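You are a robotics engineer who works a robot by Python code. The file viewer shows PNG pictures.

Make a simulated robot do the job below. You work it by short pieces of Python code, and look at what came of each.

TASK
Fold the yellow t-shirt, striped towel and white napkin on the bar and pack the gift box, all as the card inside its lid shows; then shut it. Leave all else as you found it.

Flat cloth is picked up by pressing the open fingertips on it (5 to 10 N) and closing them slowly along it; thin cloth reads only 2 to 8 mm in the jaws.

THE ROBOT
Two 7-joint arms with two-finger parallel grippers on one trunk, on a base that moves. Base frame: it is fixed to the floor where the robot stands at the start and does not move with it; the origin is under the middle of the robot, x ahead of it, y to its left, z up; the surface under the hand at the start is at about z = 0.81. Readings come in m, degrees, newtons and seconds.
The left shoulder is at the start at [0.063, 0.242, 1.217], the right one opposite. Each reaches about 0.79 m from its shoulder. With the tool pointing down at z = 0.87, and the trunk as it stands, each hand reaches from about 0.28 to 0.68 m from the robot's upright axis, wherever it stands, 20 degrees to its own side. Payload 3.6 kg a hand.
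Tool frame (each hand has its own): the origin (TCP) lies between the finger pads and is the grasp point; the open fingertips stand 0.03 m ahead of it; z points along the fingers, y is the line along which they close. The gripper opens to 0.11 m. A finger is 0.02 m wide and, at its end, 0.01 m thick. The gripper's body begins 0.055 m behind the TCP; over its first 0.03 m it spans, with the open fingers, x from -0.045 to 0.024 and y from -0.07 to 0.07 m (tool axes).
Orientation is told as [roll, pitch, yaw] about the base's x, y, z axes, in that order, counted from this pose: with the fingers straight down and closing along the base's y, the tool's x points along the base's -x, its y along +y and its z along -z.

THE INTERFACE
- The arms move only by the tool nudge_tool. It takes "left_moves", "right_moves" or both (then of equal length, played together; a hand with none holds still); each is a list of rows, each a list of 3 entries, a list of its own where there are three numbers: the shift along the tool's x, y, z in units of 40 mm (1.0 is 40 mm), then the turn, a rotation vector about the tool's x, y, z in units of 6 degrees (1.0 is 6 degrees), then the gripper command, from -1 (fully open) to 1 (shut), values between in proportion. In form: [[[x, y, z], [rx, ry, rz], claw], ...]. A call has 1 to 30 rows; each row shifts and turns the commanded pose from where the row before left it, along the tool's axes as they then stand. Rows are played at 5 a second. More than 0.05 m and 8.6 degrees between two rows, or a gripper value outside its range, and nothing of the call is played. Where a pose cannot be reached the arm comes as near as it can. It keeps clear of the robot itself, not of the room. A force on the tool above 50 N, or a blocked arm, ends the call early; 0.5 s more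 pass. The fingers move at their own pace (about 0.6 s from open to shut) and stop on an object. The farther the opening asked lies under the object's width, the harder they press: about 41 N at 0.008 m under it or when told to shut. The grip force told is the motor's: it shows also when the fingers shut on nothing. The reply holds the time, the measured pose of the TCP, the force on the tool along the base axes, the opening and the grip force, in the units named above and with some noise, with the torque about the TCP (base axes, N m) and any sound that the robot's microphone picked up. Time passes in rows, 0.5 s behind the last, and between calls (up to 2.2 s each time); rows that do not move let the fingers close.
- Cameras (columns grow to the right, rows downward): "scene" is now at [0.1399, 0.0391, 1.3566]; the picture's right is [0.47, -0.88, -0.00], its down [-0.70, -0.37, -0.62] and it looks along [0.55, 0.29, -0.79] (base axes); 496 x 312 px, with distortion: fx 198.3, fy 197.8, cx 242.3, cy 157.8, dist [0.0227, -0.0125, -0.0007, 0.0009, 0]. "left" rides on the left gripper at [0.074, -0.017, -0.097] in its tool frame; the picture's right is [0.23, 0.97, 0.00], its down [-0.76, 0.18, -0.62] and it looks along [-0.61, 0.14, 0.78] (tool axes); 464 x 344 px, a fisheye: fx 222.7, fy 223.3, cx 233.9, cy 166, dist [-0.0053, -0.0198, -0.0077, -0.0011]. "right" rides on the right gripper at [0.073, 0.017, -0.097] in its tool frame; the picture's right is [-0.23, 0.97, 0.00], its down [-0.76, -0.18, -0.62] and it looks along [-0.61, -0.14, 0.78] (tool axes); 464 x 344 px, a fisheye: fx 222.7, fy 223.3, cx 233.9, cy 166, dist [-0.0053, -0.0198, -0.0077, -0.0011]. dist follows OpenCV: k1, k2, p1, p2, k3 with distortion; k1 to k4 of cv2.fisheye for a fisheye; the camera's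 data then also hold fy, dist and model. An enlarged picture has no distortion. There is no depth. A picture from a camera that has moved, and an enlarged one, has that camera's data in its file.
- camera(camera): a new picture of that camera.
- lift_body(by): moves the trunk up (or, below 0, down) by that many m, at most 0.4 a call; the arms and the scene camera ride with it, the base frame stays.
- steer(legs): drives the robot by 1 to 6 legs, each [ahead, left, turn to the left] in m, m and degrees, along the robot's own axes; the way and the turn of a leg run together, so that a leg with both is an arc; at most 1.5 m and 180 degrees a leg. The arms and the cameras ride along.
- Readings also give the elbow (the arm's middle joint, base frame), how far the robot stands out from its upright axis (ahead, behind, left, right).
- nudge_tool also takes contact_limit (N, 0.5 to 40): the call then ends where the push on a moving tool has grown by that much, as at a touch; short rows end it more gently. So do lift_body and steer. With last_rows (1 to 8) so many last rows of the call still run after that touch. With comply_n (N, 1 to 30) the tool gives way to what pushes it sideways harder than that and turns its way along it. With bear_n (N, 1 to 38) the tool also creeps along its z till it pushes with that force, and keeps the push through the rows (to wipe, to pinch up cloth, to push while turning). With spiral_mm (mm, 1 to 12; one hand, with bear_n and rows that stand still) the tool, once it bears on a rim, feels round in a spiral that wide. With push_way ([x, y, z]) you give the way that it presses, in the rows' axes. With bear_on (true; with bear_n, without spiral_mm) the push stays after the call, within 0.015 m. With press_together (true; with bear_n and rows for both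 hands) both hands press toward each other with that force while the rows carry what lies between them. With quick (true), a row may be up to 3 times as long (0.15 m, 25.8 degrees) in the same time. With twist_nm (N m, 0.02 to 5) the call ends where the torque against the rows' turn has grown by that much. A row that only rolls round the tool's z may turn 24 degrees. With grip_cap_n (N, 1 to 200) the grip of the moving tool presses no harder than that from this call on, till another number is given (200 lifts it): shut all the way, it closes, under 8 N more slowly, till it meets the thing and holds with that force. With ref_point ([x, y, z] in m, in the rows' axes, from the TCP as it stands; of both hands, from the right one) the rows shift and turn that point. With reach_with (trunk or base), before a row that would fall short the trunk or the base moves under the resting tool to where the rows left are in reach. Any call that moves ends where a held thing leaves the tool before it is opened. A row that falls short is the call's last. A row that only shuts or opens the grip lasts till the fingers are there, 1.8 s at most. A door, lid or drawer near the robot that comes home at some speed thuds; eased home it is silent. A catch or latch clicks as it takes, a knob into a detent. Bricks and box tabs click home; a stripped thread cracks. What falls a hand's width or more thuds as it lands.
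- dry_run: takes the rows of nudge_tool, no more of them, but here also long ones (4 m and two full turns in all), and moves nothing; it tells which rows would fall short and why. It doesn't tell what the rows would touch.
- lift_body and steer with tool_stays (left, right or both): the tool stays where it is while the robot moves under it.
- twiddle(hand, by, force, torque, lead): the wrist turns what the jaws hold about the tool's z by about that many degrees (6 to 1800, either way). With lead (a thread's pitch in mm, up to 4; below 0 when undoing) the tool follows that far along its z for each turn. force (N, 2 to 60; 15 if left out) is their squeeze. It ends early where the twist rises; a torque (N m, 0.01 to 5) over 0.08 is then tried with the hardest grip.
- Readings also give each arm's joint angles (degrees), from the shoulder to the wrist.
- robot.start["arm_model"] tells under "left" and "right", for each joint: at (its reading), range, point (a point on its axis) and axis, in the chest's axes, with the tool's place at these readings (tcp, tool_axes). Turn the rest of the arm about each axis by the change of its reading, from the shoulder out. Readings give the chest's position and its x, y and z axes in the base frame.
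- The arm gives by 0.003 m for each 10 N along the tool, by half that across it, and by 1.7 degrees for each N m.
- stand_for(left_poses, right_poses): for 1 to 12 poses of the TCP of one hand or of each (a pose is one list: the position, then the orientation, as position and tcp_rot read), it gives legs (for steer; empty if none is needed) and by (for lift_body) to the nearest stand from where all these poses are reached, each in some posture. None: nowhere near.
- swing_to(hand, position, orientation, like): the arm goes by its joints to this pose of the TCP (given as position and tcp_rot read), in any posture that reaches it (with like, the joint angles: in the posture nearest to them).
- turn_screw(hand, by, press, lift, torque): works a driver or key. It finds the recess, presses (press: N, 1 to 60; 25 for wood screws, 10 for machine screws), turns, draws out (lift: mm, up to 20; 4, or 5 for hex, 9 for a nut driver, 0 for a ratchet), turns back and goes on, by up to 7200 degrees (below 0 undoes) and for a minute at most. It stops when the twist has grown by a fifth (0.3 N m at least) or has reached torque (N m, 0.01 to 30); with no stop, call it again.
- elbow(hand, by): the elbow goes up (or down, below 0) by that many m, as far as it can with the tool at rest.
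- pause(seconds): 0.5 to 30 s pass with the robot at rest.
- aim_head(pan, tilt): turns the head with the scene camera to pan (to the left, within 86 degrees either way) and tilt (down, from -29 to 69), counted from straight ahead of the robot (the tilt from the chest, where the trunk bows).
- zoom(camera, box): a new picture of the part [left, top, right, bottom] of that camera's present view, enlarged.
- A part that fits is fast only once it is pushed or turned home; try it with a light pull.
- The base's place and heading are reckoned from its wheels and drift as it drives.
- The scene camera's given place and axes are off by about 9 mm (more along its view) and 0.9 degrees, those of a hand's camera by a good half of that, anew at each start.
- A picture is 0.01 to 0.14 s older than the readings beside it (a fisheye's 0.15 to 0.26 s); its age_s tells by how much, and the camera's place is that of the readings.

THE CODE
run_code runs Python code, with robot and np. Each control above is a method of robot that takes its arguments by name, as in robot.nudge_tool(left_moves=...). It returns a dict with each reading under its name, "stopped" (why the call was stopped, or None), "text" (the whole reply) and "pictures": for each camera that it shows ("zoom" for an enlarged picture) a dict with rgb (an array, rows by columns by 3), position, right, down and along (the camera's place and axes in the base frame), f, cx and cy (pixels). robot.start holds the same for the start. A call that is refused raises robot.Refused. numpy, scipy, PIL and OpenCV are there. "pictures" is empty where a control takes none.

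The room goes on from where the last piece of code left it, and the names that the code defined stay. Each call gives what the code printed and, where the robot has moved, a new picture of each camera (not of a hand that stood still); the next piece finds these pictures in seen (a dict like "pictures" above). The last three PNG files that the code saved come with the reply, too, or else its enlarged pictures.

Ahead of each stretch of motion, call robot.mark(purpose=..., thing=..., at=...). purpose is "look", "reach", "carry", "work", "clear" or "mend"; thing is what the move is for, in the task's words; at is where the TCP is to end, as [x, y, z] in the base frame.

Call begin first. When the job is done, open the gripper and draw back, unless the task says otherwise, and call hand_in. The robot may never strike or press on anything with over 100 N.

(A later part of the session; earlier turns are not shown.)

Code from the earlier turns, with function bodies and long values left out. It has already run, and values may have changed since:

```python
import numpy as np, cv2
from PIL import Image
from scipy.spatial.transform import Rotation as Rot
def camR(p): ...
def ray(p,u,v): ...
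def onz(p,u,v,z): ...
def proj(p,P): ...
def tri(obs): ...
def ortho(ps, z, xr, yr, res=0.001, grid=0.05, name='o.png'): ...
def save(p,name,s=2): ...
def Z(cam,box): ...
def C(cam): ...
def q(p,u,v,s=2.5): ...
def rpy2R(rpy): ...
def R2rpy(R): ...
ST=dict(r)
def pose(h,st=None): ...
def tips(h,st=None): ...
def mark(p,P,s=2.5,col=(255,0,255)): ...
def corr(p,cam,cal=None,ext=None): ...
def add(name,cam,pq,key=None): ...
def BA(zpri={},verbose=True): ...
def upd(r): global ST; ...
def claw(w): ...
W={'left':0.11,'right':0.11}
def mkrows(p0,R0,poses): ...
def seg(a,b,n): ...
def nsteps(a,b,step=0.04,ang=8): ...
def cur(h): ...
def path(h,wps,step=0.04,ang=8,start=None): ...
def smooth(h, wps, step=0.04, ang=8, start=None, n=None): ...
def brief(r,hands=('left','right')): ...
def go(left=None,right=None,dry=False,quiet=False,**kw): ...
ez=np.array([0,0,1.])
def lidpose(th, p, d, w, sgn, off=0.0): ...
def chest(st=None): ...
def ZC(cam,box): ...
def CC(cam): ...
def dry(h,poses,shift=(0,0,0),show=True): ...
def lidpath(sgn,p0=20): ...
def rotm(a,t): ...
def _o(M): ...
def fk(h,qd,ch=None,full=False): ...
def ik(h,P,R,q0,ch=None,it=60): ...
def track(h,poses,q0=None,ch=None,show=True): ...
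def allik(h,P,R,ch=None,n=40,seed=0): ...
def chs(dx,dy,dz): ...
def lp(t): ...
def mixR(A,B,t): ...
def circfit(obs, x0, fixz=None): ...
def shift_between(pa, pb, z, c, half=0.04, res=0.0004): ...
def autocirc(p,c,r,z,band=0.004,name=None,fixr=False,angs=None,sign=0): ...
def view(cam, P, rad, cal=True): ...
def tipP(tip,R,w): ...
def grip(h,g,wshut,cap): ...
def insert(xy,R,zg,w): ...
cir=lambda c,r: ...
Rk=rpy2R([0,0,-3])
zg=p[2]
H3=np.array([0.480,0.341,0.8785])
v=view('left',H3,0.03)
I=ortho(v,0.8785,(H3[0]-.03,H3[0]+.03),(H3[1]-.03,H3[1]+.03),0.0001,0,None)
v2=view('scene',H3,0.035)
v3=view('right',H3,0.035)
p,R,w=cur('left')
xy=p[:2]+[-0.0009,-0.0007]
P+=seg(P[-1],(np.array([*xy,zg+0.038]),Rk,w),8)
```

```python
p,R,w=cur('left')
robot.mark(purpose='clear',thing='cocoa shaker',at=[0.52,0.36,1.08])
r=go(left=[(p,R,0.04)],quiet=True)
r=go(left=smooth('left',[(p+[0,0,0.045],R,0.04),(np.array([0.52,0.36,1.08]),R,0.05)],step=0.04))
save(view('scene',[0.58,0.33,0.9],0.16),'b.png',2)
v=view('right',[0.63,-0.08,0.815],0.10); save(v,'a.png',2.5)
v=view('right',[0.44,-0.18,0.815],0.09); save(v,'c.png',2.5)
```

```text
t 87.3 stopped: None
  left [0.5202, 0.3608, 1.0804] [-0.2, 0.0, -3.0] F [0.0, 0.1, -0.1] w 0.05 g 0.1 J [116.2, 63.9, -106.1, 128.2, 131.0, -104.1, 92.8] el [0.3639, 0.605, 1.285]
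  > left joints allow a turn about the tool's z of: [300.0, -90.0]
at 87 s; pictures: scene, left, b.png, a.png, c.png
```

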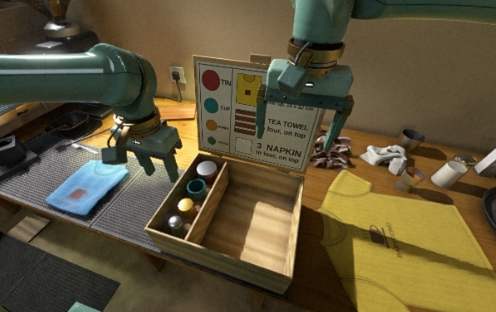

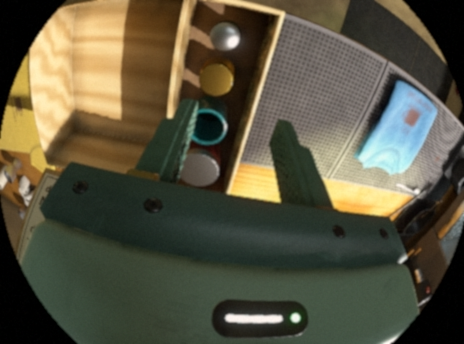

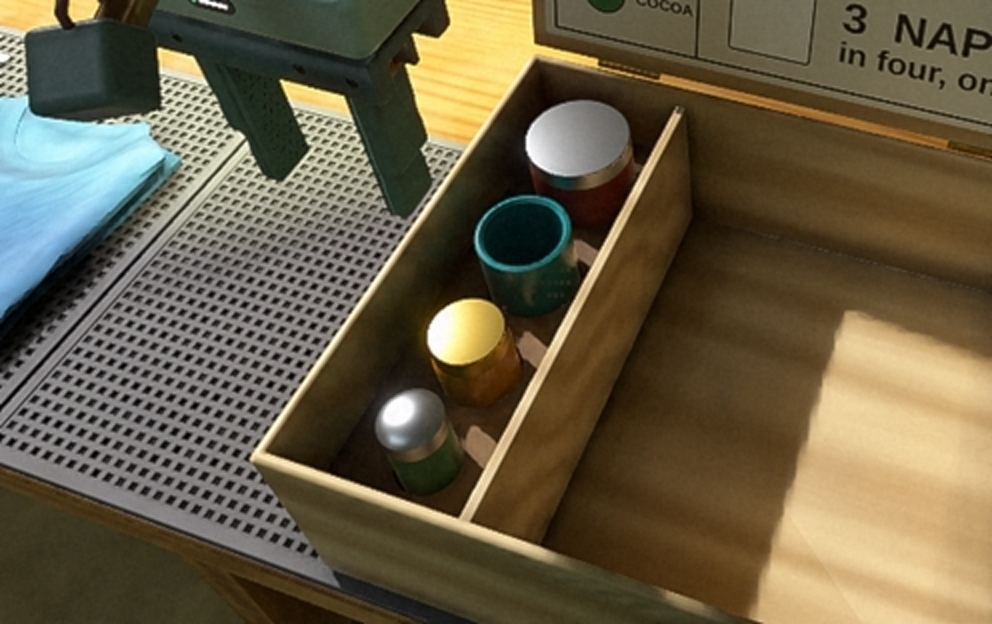

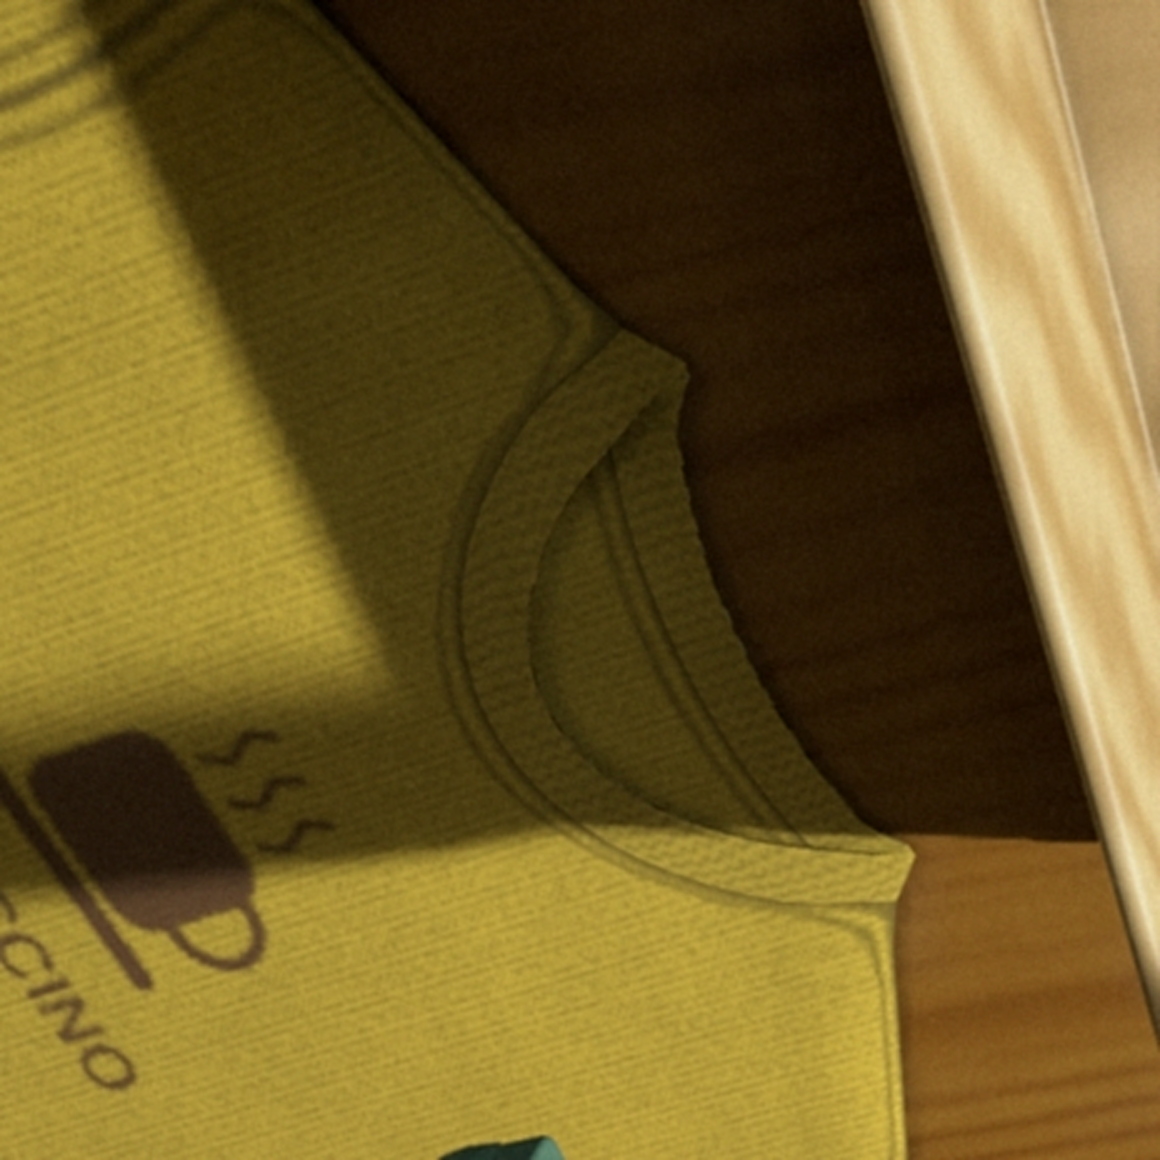

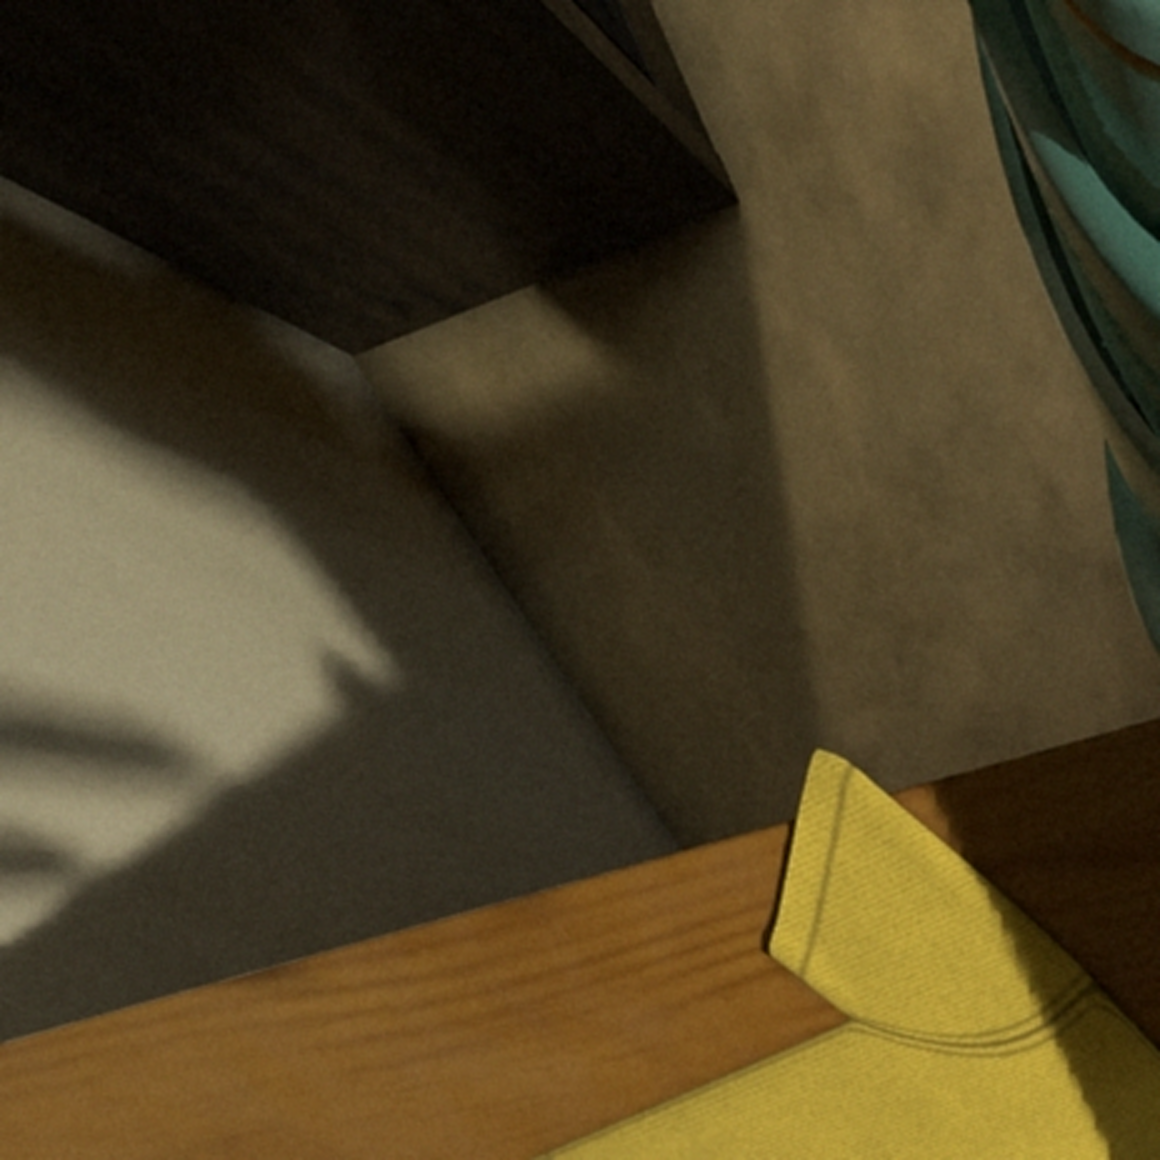

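```python
def chest_at(x,y,hd,dz=0):
    cp,cR=chest(); bx,by,bh=ST['robot x, y, heading']
    Rz=Rot.from_euler('z',hd-bh,degrees=True).as_matrix()
    return (np.array([x,y,dz])+Rz@(cp-np.array([bx,by,0])),Rz@cR)
def test(h,wps,st,q0=None,show=True):
    ch=chest_at(*st); cp,cR=chest(); q0=np.array(q0 if q0 is not None else ST[h+'_joint angles'])
    p,R=fk(h,q0,ch); a=(p,R,0); qq=q0
    for b in wps:
        o=track(h,seg(a,b,nsteps(a,b,0.05,10)),qq,ch,False); qq=o[-1][0]; a=b
        if show: print('  ',np.round(b[0],3),qq.round(0),'err',round(max(x[1] for x in o),3),round(max(x[2] for x in o),1),'el',fk(h,qq,ch,True)[3][3].round(2))
    return qq
for st in [(0.19,-0.23,0,0),(0.19,-0.25,12,0)]:
    print(st)
    RL=rpy2R([0,0,92]); RR=rpy2R([0,0,92])
    test('left',[(np.array([0.6,-0.06,1.0]),rpy2R([0,0,45]),0),(np.array([0.725,-0.065,0.845]),RL,0),(np.array([0.56,-0.075,1.03]),RL,0),(np.array([0.545,-0.075,0.845]),RL,0),(np.array([0.71,-0.065,1.02]),RL,0)],st)
    test('right',[(np.array([0.68,-0.45,1.0]),rpy2R([0,0,45]),0),(np.array([0.747,-0.47,0.845]),RR,0),(np.array([0.58,-0.48,1.03]),RR,0),(np.array([0.567,-0.48,0.845]),RR,0)],st)
```

```text
(0.19, -0.23, 0, 0)
   [ 0.6  -0.06  1.  ] [ 108.   41. -113.  117.  116.  -86.  144.] err 0.0 0.0 el [0.5  0.2  1.28]
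   [ 0.725 -0.065  0.845] [  87.   22. -115.   70.  111.  -71.  161.] err 0.0 0.0 el [0.54 0.11 1.18]
   [ 0.56  -0.075  1.03 ] [ 141.   20. -147.  124.  131.  -48.  172.] err 0.003 1.7 el [0.47 0.1  1.43]
   [ 0.545 -0.075  0.845] [ 107.   20. -147.  107.  108.  -40.  172.] err 0.014 9.6 el [0.54 0.1  1.27]
   [ 0.71  -0.065  1.02 ] [ 123.   20. -139.   88.  141.  -66.  157.] err 0.009 5.9 el [0.52 0.1  1.36]
   [ 0.68 -0.45  1.  ] [ 130.   39. -142.  104. -100.   64. -172.] err 0.068 20.2 el [ 0.47 -0.65  1.36]
   [ 0.747 -0.47   0.845] [ 102.   26. -147.   92. -137.   31. -172.] err 0.235 35.7 el [ 0.53 -0.6   1.24]
   [ 0.58 -0.48  1.03] [ 137.   32. -147.  139. -126.   59. -172.] err 0.056 25.0 el [ 0.47 -0.62  1.4 ]
   [ 0.567 -0.48   0.845] [ 103.   36. -147.  120. -148.   52. -172.] err 0.049 18.9 el [ 0.51 -0.64  1.24]
(0.19, -0.25, 12, 0)
   [ 0.6  -0.06  1.  ] [ 106.   27. -110.  105.  119.  -86.  134.] err 0.0 0.0 el [0.45 0.17 1.27]
   [ 0.725 -0.065  0.845] [  84.    4. -113.   48.  118.  -75.  147.] err 0.0 0.0 el [0.49 0.06 1.16]
   [ 0.56  -0.075  1.03 ] [ 133.   15. -136.  115.  131.  -56.  170.] err 0.0 0.0 el [0.43 0.11 1.4 ]
   [ 0.545 -0.075  0.845] [ 107.    6. -147.  102.  109.  -38.  172.] err 0.005 3.6 el [0.49 0.08 1.27]
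   [ 0.71  -0.065  1.02 ] [ 117.    7. -132.   72.  146.  -74.  149.] err 0.0 0.0 el [0.48 0.07 1.33]
   [ 0.68 -0.45  1.  ] [ 134.   45. -147.  116.  -97.   60. -172.] err 0.027 6.0 el [ 0.53 -0.64  1.36]
   [ 0.747 -0.47   0.845] [ 102.   41. -147.   99. -140.   37. -172.] err 0.412 54.1 el [ 0.57 -0.61  1.24]
   [ 0.58 -0.48  1.03] [ 137.   46. -147.  144. -130.   74. -172.] err 0.059 22.5 el [ 0.52 -0.65  1.37]
   [ 0.567 -0.48   0.845] [ 100.   51. -147.  127. -153.   59. -172.] err 0.054 17.0 el [ 0.55 -0.66  1.23]
at 87 s; pictures: none, as the robot has not moved
```

```python
robot.mark(purpose='reach',thing='yellow t-shirt',at=[0.545,-0.08,0.845])
r=upd(robot.steer(legs=[[0.04,-0.335,0]])); brief(r); print(r['robot x, y, heading'],r['chest position'],r['stands out'])
r=upd(robot.aim_head(pan=0,tilt=52))
```

```text
t 89.6 stopped: None
  left [0.5546, 0.0256, 1.0798] [-0.1, 0.0, -3.1] F [-0.1, 0.5, -0.1] w 0.05 g 0.0 J [116.2, 63.9, -106.2, 128.2, 130.9, -104.2, 92.8] el [0.399, 0.2679, 1.2851]
  right [0.6184, -0.2392, 1.1918] [-0.1, 0.5, -0.6] F [0.3, 0.0, -0.3] w 0.1099 g 0.1 J [126.0, 9.8, -101.7, 87.5, -92.3, 104.0, -138.9] el [0.512, -0.51, 1.388]
[0.1812, -0.2392, -0.5] [0.2209, -0.2389, 1.2386] [0.5, 0.32, 0.58, 0.32]
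at 91 s; pictures: scene, right, left
```

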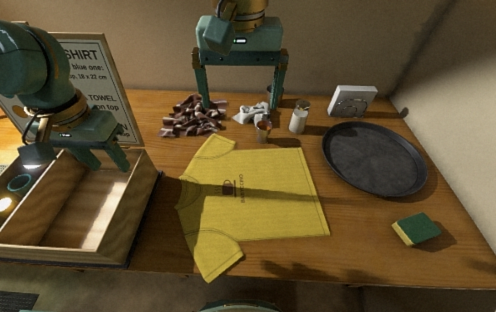

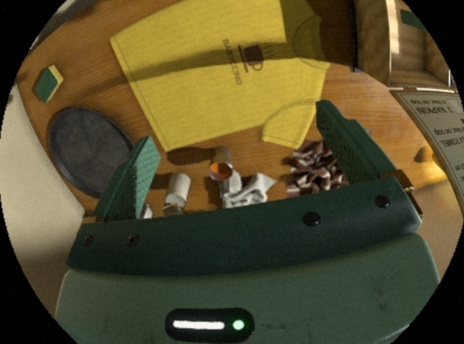

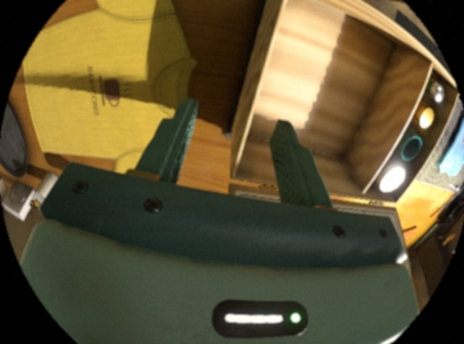

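```python
def top(cam='scene',z=0.815,xr=(0.34,0.96),yr=(-0.58,0.06),res=0.0006,name='o.png',grid=0.05,n=2):
    ps=[CC(cam)]
    xs=np.linspace(*xr,n+1);ys=np.linspace(*yr,n+1); H_,W_=ps[0]['rgb'].shape[:2]
    for i in range(n):
        for j in range(n):
            uv=proj(ps[0],[[x,y,z] for x in np.linspace(xs[i],xs[i+1],4) for y in np.linspace(ys[j],ys[j+1],4)]); uv=uv[uv[:,0]>-1e3]
            if not len(uv): continue
            lo=np.clip(uv.min(0)-3,0,[W_,H_]);hi=np.clip(uv.max(0)+3,0,[W_,H_])
            if (hi-lo).min()<10: continue
            ps.append(ZC(cam,[*lo,*hi]))
    ortho(ps,z,xr,yr,res,grid,name); return ps
TS=top(name='a.png'); TR=top('right',name='b.png'); TL=top('left',name='c.png',xr=(0.4,0.9),yr=(-0.4,0.2))
```

```text
at 91 s; pictures: a.png, b.png, c.png
```

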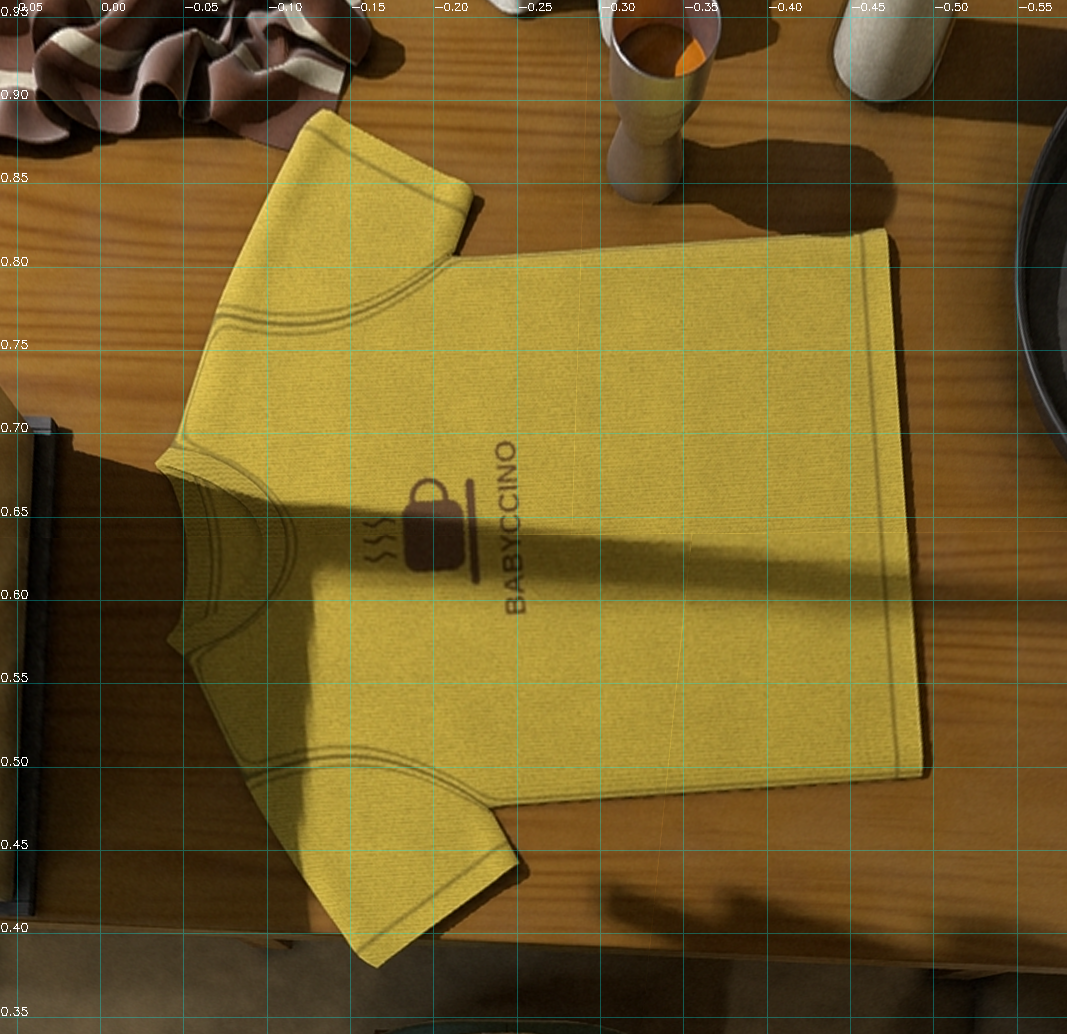

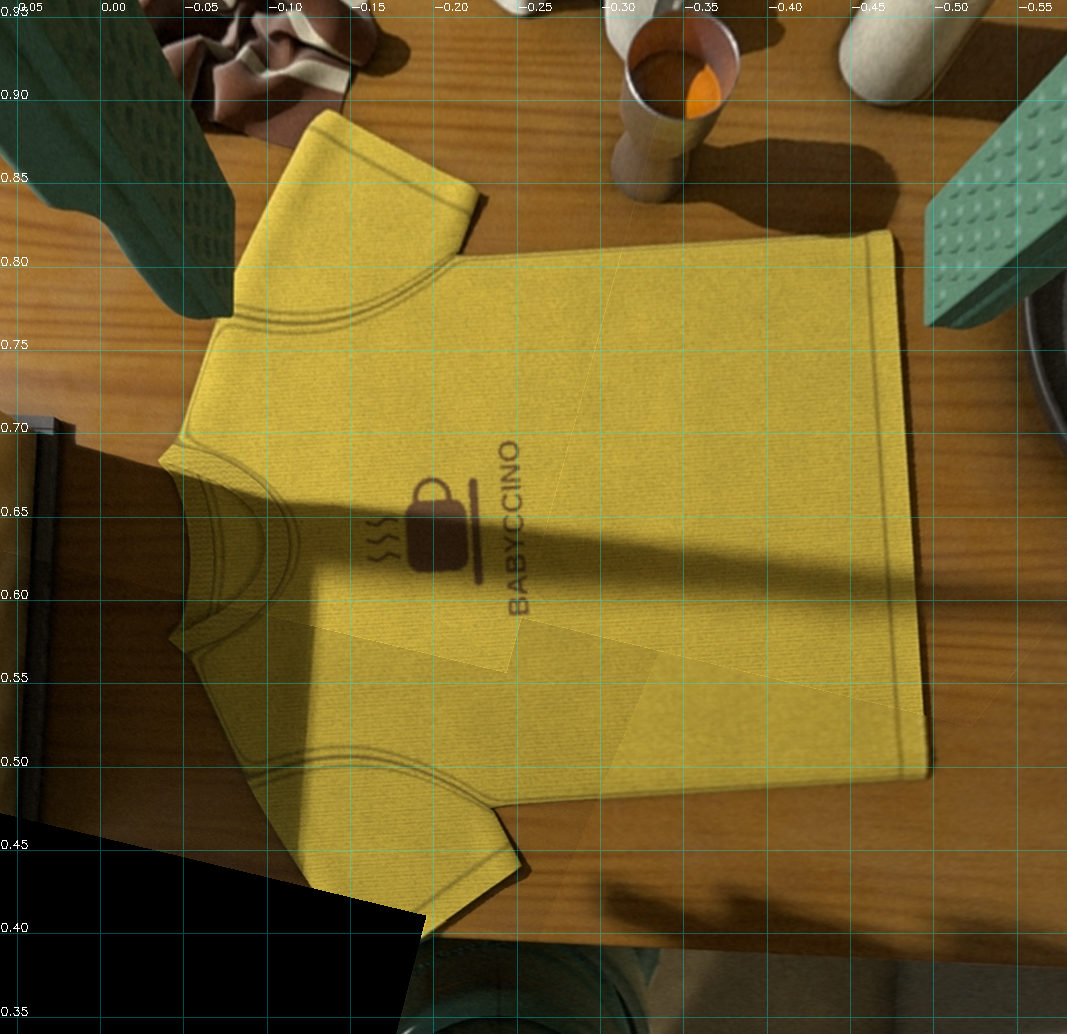

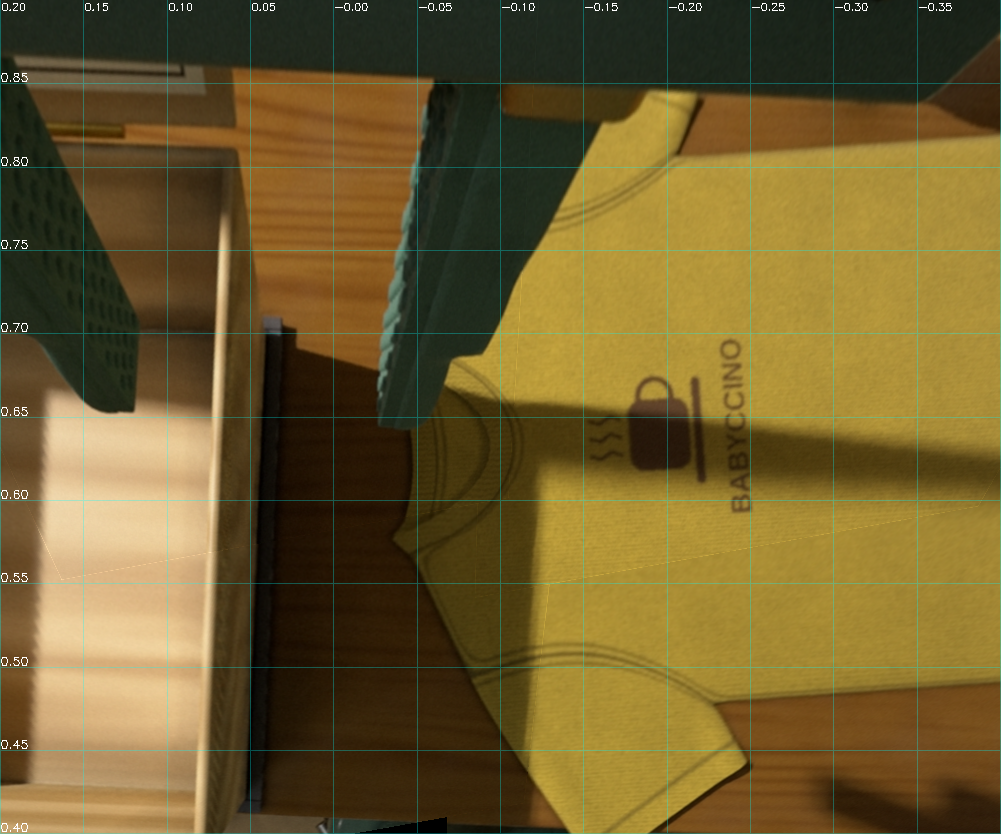

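```python
ZT=0.811
Rs=rpy2R([0,0,-86.3])
def both(L,R_,step=0.04,ang=7.5):
    n=max(len(smooth('left',L,step,ang)),len(smooth('right',R_,step,ang)))
    return smooth('left',L,step,ang,n=n),smooth('right',R_,step,ang,n=n)
def dry2(L,R_):
    k=max(1,int(np.ceil(len(L)/30))); idx=list(range(len(L)-1,-1,-k))[::-1]
    return go(left=[L[i] for i in idx],right=[R_[i] for i in idx],dry=True)['text']
gl=np.array([0.540,-0.086]);gr=np.array([0.566,-0.473])
L,R_=both([(np.array([0.545,-0.085,1.0]),rpy2R([0,0,-60]),0.045),(np.array([*gl,0.92]),Rs,0.04),(np.array([*gl,0.862]),Rs,0.04)],
          [(np.array([0.58,-0.43,1.03]),rpy2R([0,0,-60]),0.06),(np.array([*gr,0.92]),Rs,0.04),(np.array([*gr,0.862]),Rs,0.04)])
t=dry2(L,R_)
if 'every' in t:
    robot.mark(purpose='reach',thing='yellow t-shirt',at=[0.54,-0.086,0.845])
    r=go(left=L,right=R_,grip_cap_n=200)
```

```text
every row is in reach
t 95.0 stopped: None
  left [0.5398, -0.0851, 0.8613] [0.0, 0.3, -86.2] F [-0.1, 0.0, 0.0] w 0.0399 g 0.1 J [74.6, 41.2, -102.4, 117.6, 89.1, -89.7, 22.5] el [0.477, 0.1831, 1.1391]
  right [0.5657, -0.4732, 0.8615] [0.2, 0.0, -86.2] F [0.1, -0.4, 0.3] w 0.0388 g 0.1 J [89.5, 48.4, -118.9, 114.2, -130.0, 72.4, -42.2] el [0.4601, -0.701, 1.198]
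  > left joints allow a turn about the tool's z of: [190.0, -150.0]
  > right joints allow a turn about the tool's z of: [240.0, -140.0]
at 95 s; pictures: scene, right, left
```

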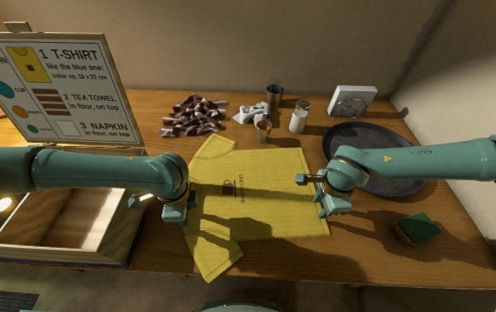

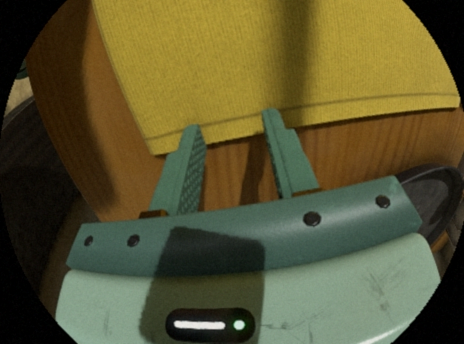

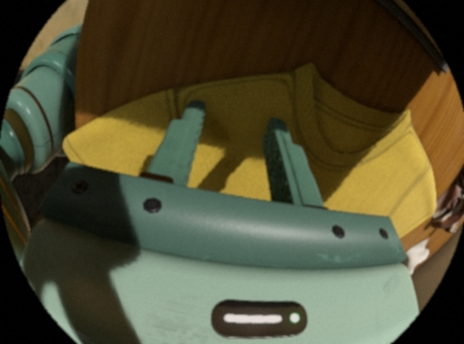

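```python
def foot(h,z=0.815,half=0.08,res=0.0003,P=None,gain=1.4):
    p,R=pose(h); c=p+R[:,2]*0.03 if P is None else np.array(P)
    v=view(h,[c[0],c[1],z],half); xr=(c[0]-half,c[0]+half);yr=(c[1]-half,c[1]+half)
    I=np.clip(ortho(v,z,xr,yr,res,0,None)*gain,0,255).astype(np.uint8)
    T=tips(h)
    for f in([0,1,3,2],[4,5,7,6]):
        cv2.polylines(I,[np.array([[(yr[1]-T[i][1])/res,(xr[1]-T[i][0])/res] for i in f]).astype(np.int32)],True,(255,0,255),1)
    for x in np.arange(np.ceil(xr[0]/0.02)*0.02,xr[1],0.02):
        r_=int((xr[1]-x)/res); cv2.line(I,(0,r_),(8,r_),(0,255,255),1); cv2.putText(I,'%.2f'%x,(8,r_+4),0,0.4,(255,255,255),1)
    for y in np.arange(np.ceil(yr[0]/0.02)*0.02,yr[1],0.02):
        c_=int((yr[1]-y)/res); cv2.line(I,(c_,0),(c_,8),(0,255,255),1); cv2.putText(I,'%.2f'%y,(c_-18,20),0,0.4,(255,255,255),1)
    return I
def feet(name='a.png',**k): Image.fromarray(np.hstack([cv2.resize(foot(h,**k),(534,534)) for h in('left','right')])).save(name)
feet()
```

```text
at 95 s; pictures: a.png
```

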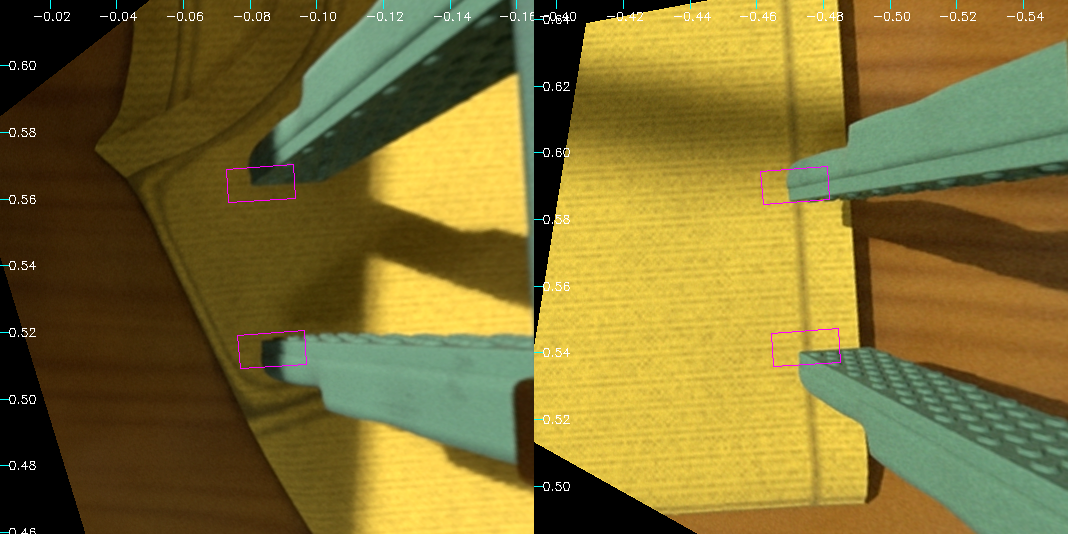

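```python
robot.mark(purpose='work',thing='yellow t-shirt: pinch the near fold line',at=[0.54,-0.086,0.843])
def pinch(hands,targets,w0,bear=7,nstill=5,nclose=8):
    A={}
    for h in hands:
        p,R=targets[h]; A[h]=[(np.array(p),R,w0)]
    r=go(**A,quiet=True)
    rows={h+'_moves':[[[0,0,0],[0,0,0],claw(w0)]]*nstill+[[[0,0,0],[0,0,0],claw(w)] for w in np.linspace(w0,0,nclose+1)[1:]]+[[[0,0,0],[0,0,0],1.0]]*2 for h in hands}
    r=upd(robot.nudge_tool(**rows,bear_n=bear))
    for h in hands: W[h]=0.0
    brief(r,hands); return r
r=pinch(['left','right'],dict(left=([*gl,0.848],Rs),right=([*gr,0.848],Rs)),0.04)
save(view('left',[*gl,0.82],0.06),'a.png',2);save(view('right',[*gr,0.82],0.06),'b.png',2)
```

```text
t 103.8 stopped: None
  left [0.5399, -0.0863, 0.8412] [0.2, -0.5, -86.3] F [1.4, -0.3, 7.8] w 0.0035 g 41.1 J [71.6, 40.7, -102.4, 115.1, 85.4, -86.9, 20.4] el [0.4729, 0.1812, 1.1259]
  right [0.5664, -0.4722, 0.845] [0.1, -0.1, -86.6] F [-1.8, -0.9, 9.7] w 0.0053 g 6.9 J [86.9, 47.1, -118.8, 111.7, -130.8, 70.9, -41.5] el [0.4629, -0.696, 1.187]
  > left joints allow a turn about the tool's z of: [190.0, -150.0]
  > right joints allow a turn about the tool's z of: [240.0, -140.0]
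at 104 s; pictures: scene, right, left, a.png, b.png
```

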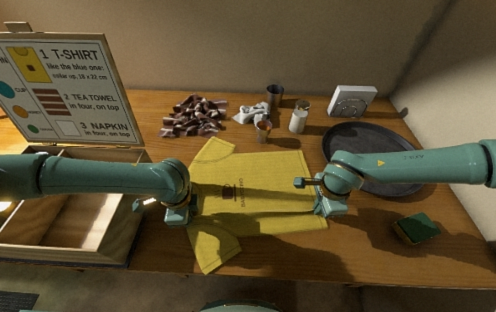

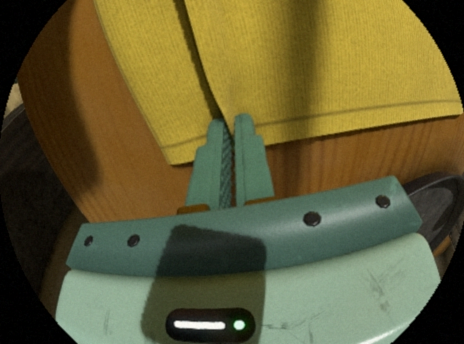

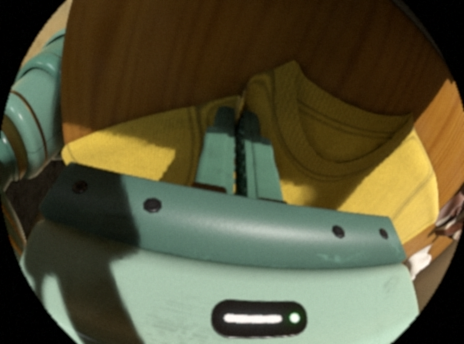

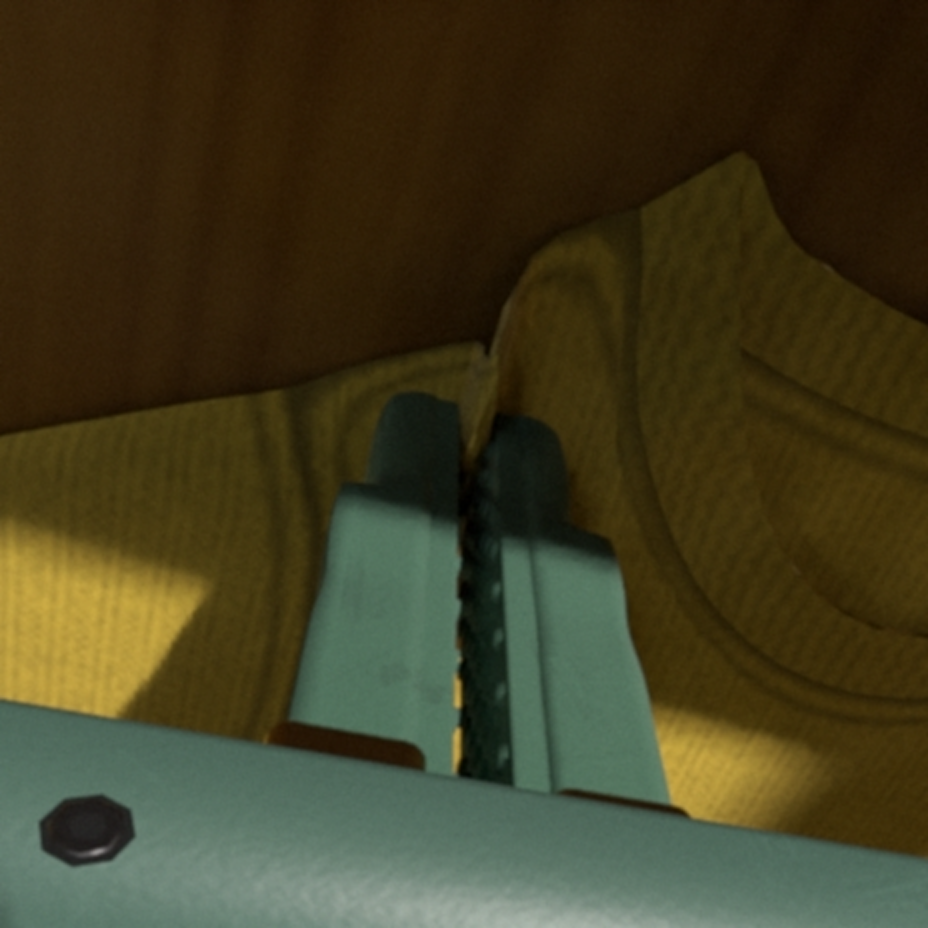

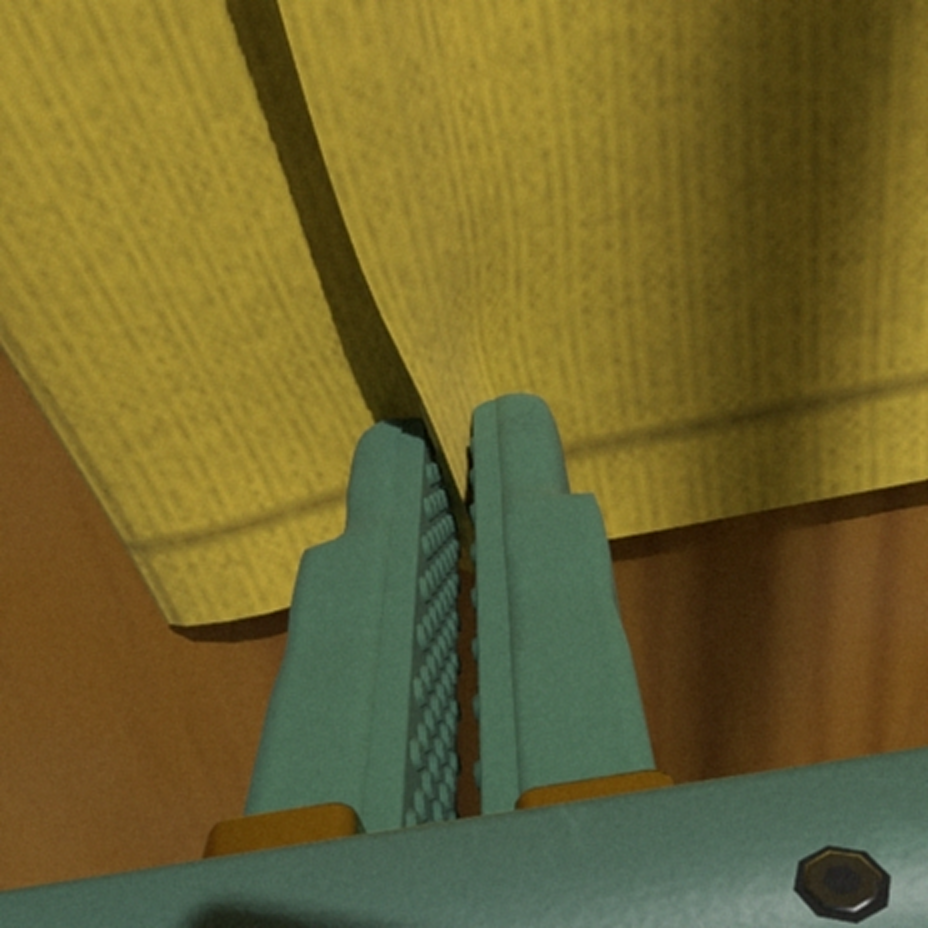

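```python
ex=np.array([0.998,0.065,0]); eyy=np.array([-0.065,0.998,0])
pl0=np.array([*gl,0.843]);pr0=np.array([*gr,0.843])
def arc(pts_,pl,pr,Rl,Rr,w=0.0,step=0.025,spread=0.0):
    return both([(pl+ex*a+ez*b+eyy*spread,Rl,w) for a,b in pts_],[(pr+ex*a+ez*b-eyy*spread,Rr,w) for a,b in pts_],step=step)
robot.mark(purpose='work',thing='yellow t-shirt: tuck the near side under',at=[0.55,-0.086,0.85])
L,R_=arc([(0.003,0.02),(0.03,0.07),(0.065,0.11)],pl0,pr0,Rs,Rs)
r=go(left=L,right=R_)
save(view('scene',[0.56,-0.27,0.87],0.27),'a.png',2.5)
```

```text
t 105.8 stopped: None
  left [0.605, -0.082, 0.9497] [-0.2, 0.4, -86.3] F [-0.1, -0.5, -0.3] w 0.0035 g 41.0 J [87.1, 40.5, -97.4, 111.8, 108.2, -96.9, 16.3] el [0.495, 0.179, 1.1939]
  right [0.6318, -0.469, 0.9501] [-0.4, 0.0, -85.9] F [0.1, 0.3, -0.2] w 0.0049 g 6.4 J [100.4, 45.6, -113.8, 106.6, -116.3, 82.4, -57.4] el [0.4748, -0.6891, 1.244]
  > left joints allow a turn about the tool's z of: [210.0, -160.0]
  > right joints allow a turn about the tool's z of: [260.0, -120.0]
at 106 s; pictures: scene, right, left, a.png
```

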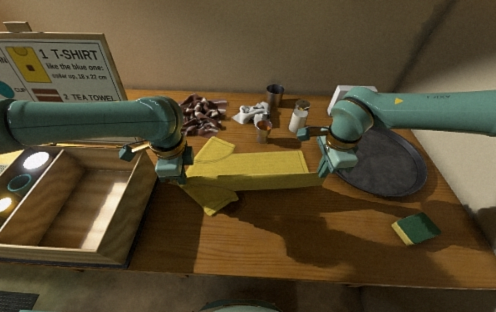

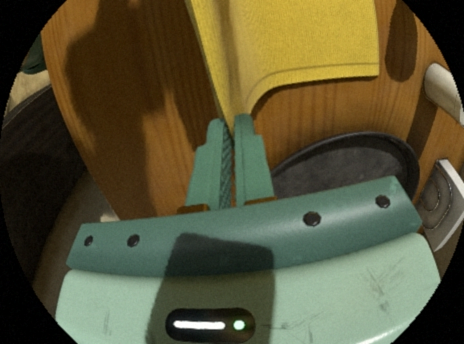

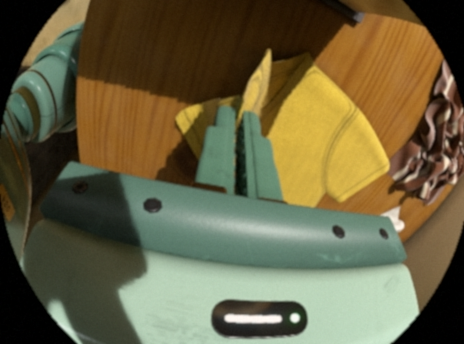

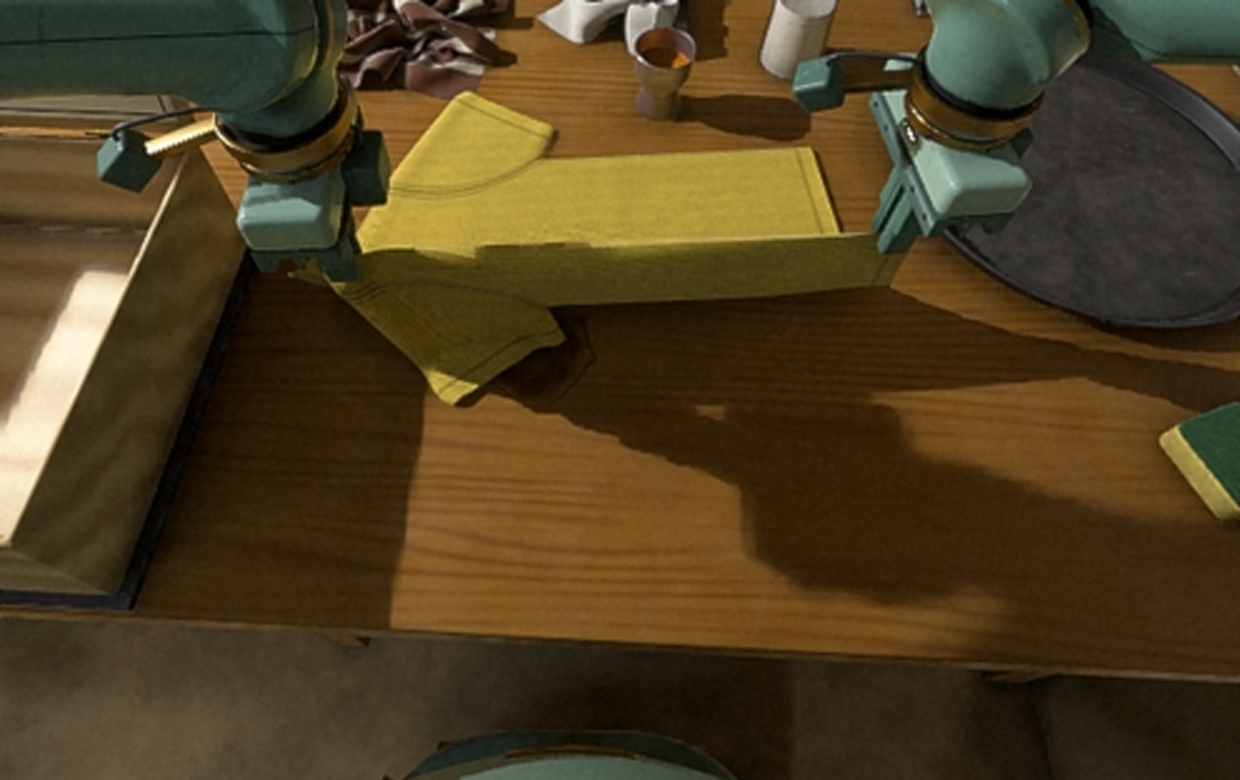

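```python
L,R_=arc([(0.115,0.15),(0.165,0.18)],pl0,pr0,Rs,Rs)
r=go(left=L,right=R_)
save(view('scene',[0.66,-0.27,0.9],0.27),'a.png',2.5)
save(view('left',[0.68,-0.14,0.9],0.15),'b.png',2)
```

```text
t 107.9 stopped: None
  left [0.7048, -0.075, 1.0227] [0.1, -0.2, -86.3] F [0.4, -0.3, -0.5] w 0.0035 g 41.2 J [94.7, 33.7, -92.5, 89.2, 121.9, -104.7, 2.6] el [0.5182, 0.1471, 1.2301]
  right [0.7302, -0.463, 1.0225] [0.0, 0.1, -86.3] F [-0.5, 0.5, -0.2] w 0.0049 g 6.7 J [106.1, 34.5, -110.7, 81.9, -106.4, 91.2, -76.5] el [0.508, -0.6389, 1.275]
  > left joints allow a turn about the tool's z of: [200.0, -200.0]
  > right joints allow a turn about the tool's z of: [270.0, -90.0]
at 109 s; pictures: scene, right, left, a.png, b.png
```

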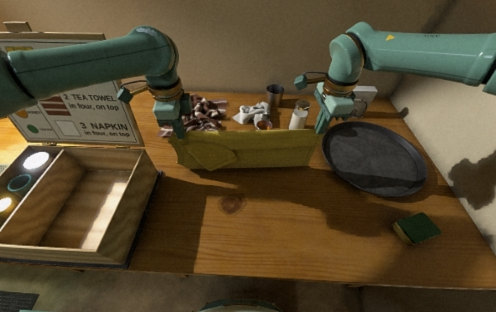

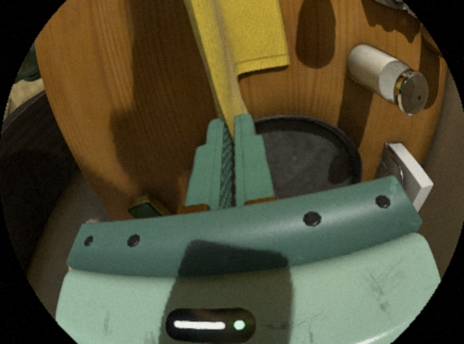

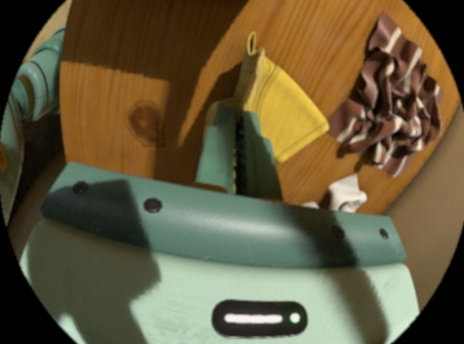

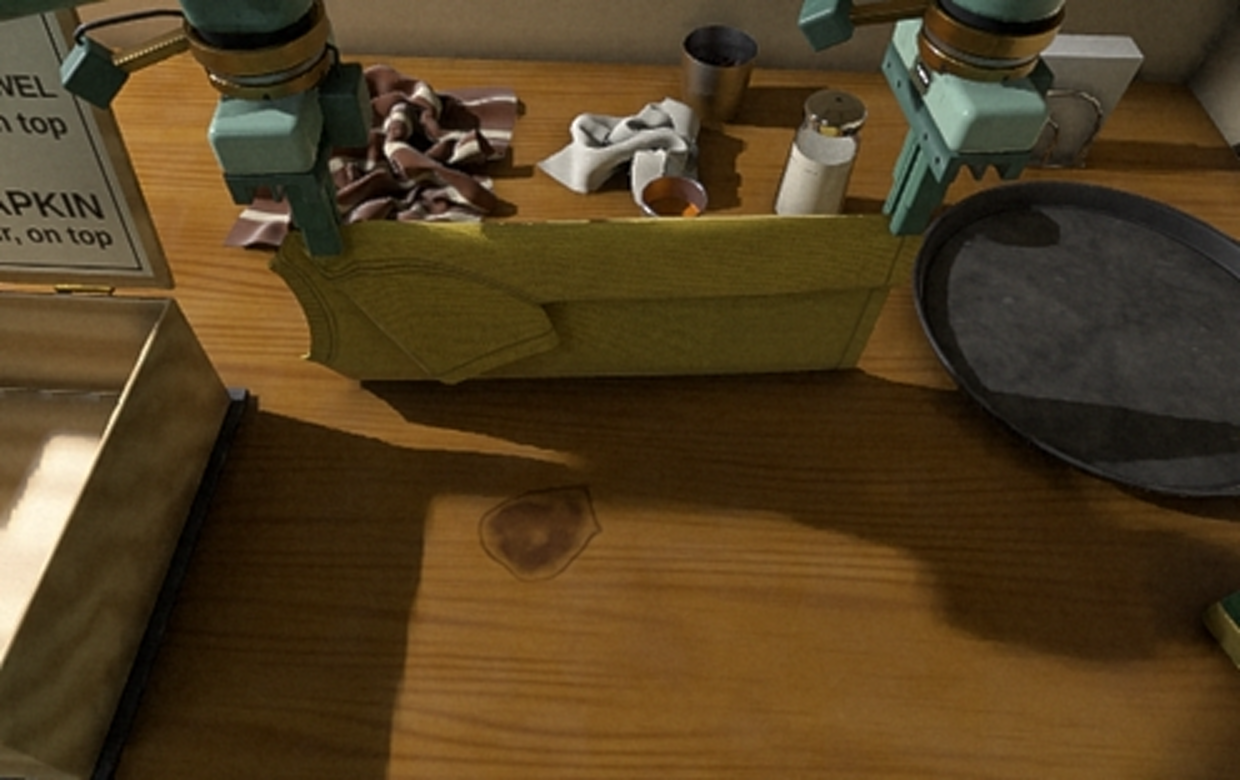

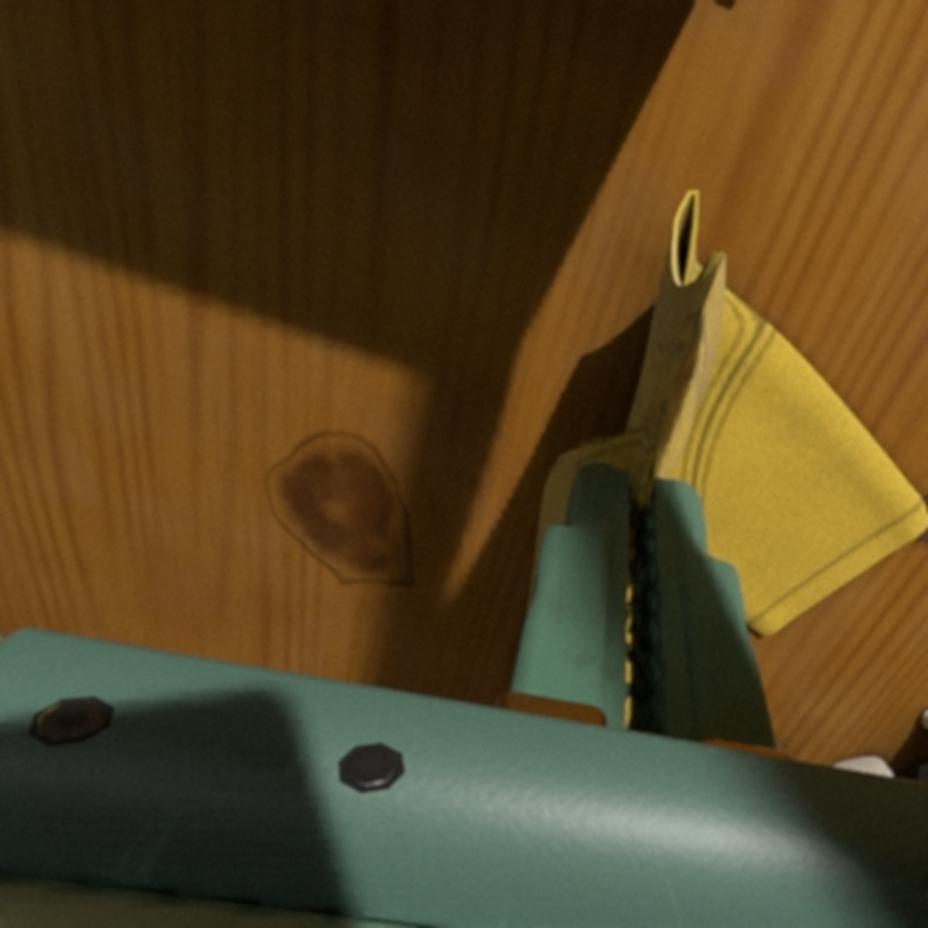

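```python
def tilt(R,axis,deg): return Rot.from_rotvec(np.array(axis)*np.radians(deg)).as_matrix()@R
def arc2(pts_,pl,pr,Rl,Rr,w=0.0,step=0.02):
    # fingertip path: (across, height of the tips above the bar, lean forward in degrees)
    f=lambda p0,R0:[tipP(np.array([p0[0],p0[1],ZT])+ex*a+ez*b,tilt(R0,eyy,-t),w) for a,b,t in pts_]
    return both(f(pl,Rl),f(pr,Rr),step=step,ang=6)
L,R_=arc2([(0.12,0.163,5),(0.06,0.118,14),(0.015,0.062,25),(-0.012,0.026,33),(-0.024,0.02,35)],pl0,pr0,Rs,Rs)
t=dry2(L,R_)
if 'every' in t:
    r=go(left=L,right=R_)
    save(view('scene',[0.62,-0.27,0.82],0.27),'a.png',2.5)
```

```text
right hand would fall short: row 12, 13, 14, 15 (row 12: joint 5 at its end (1 is at the shoulder); short by 0.015 m and 2.0 degrees; another posture of the arm reaches the last pose; with reach_with the robot looks for a place from which the rows are in reach)
at 109 s; pictures: scene
```

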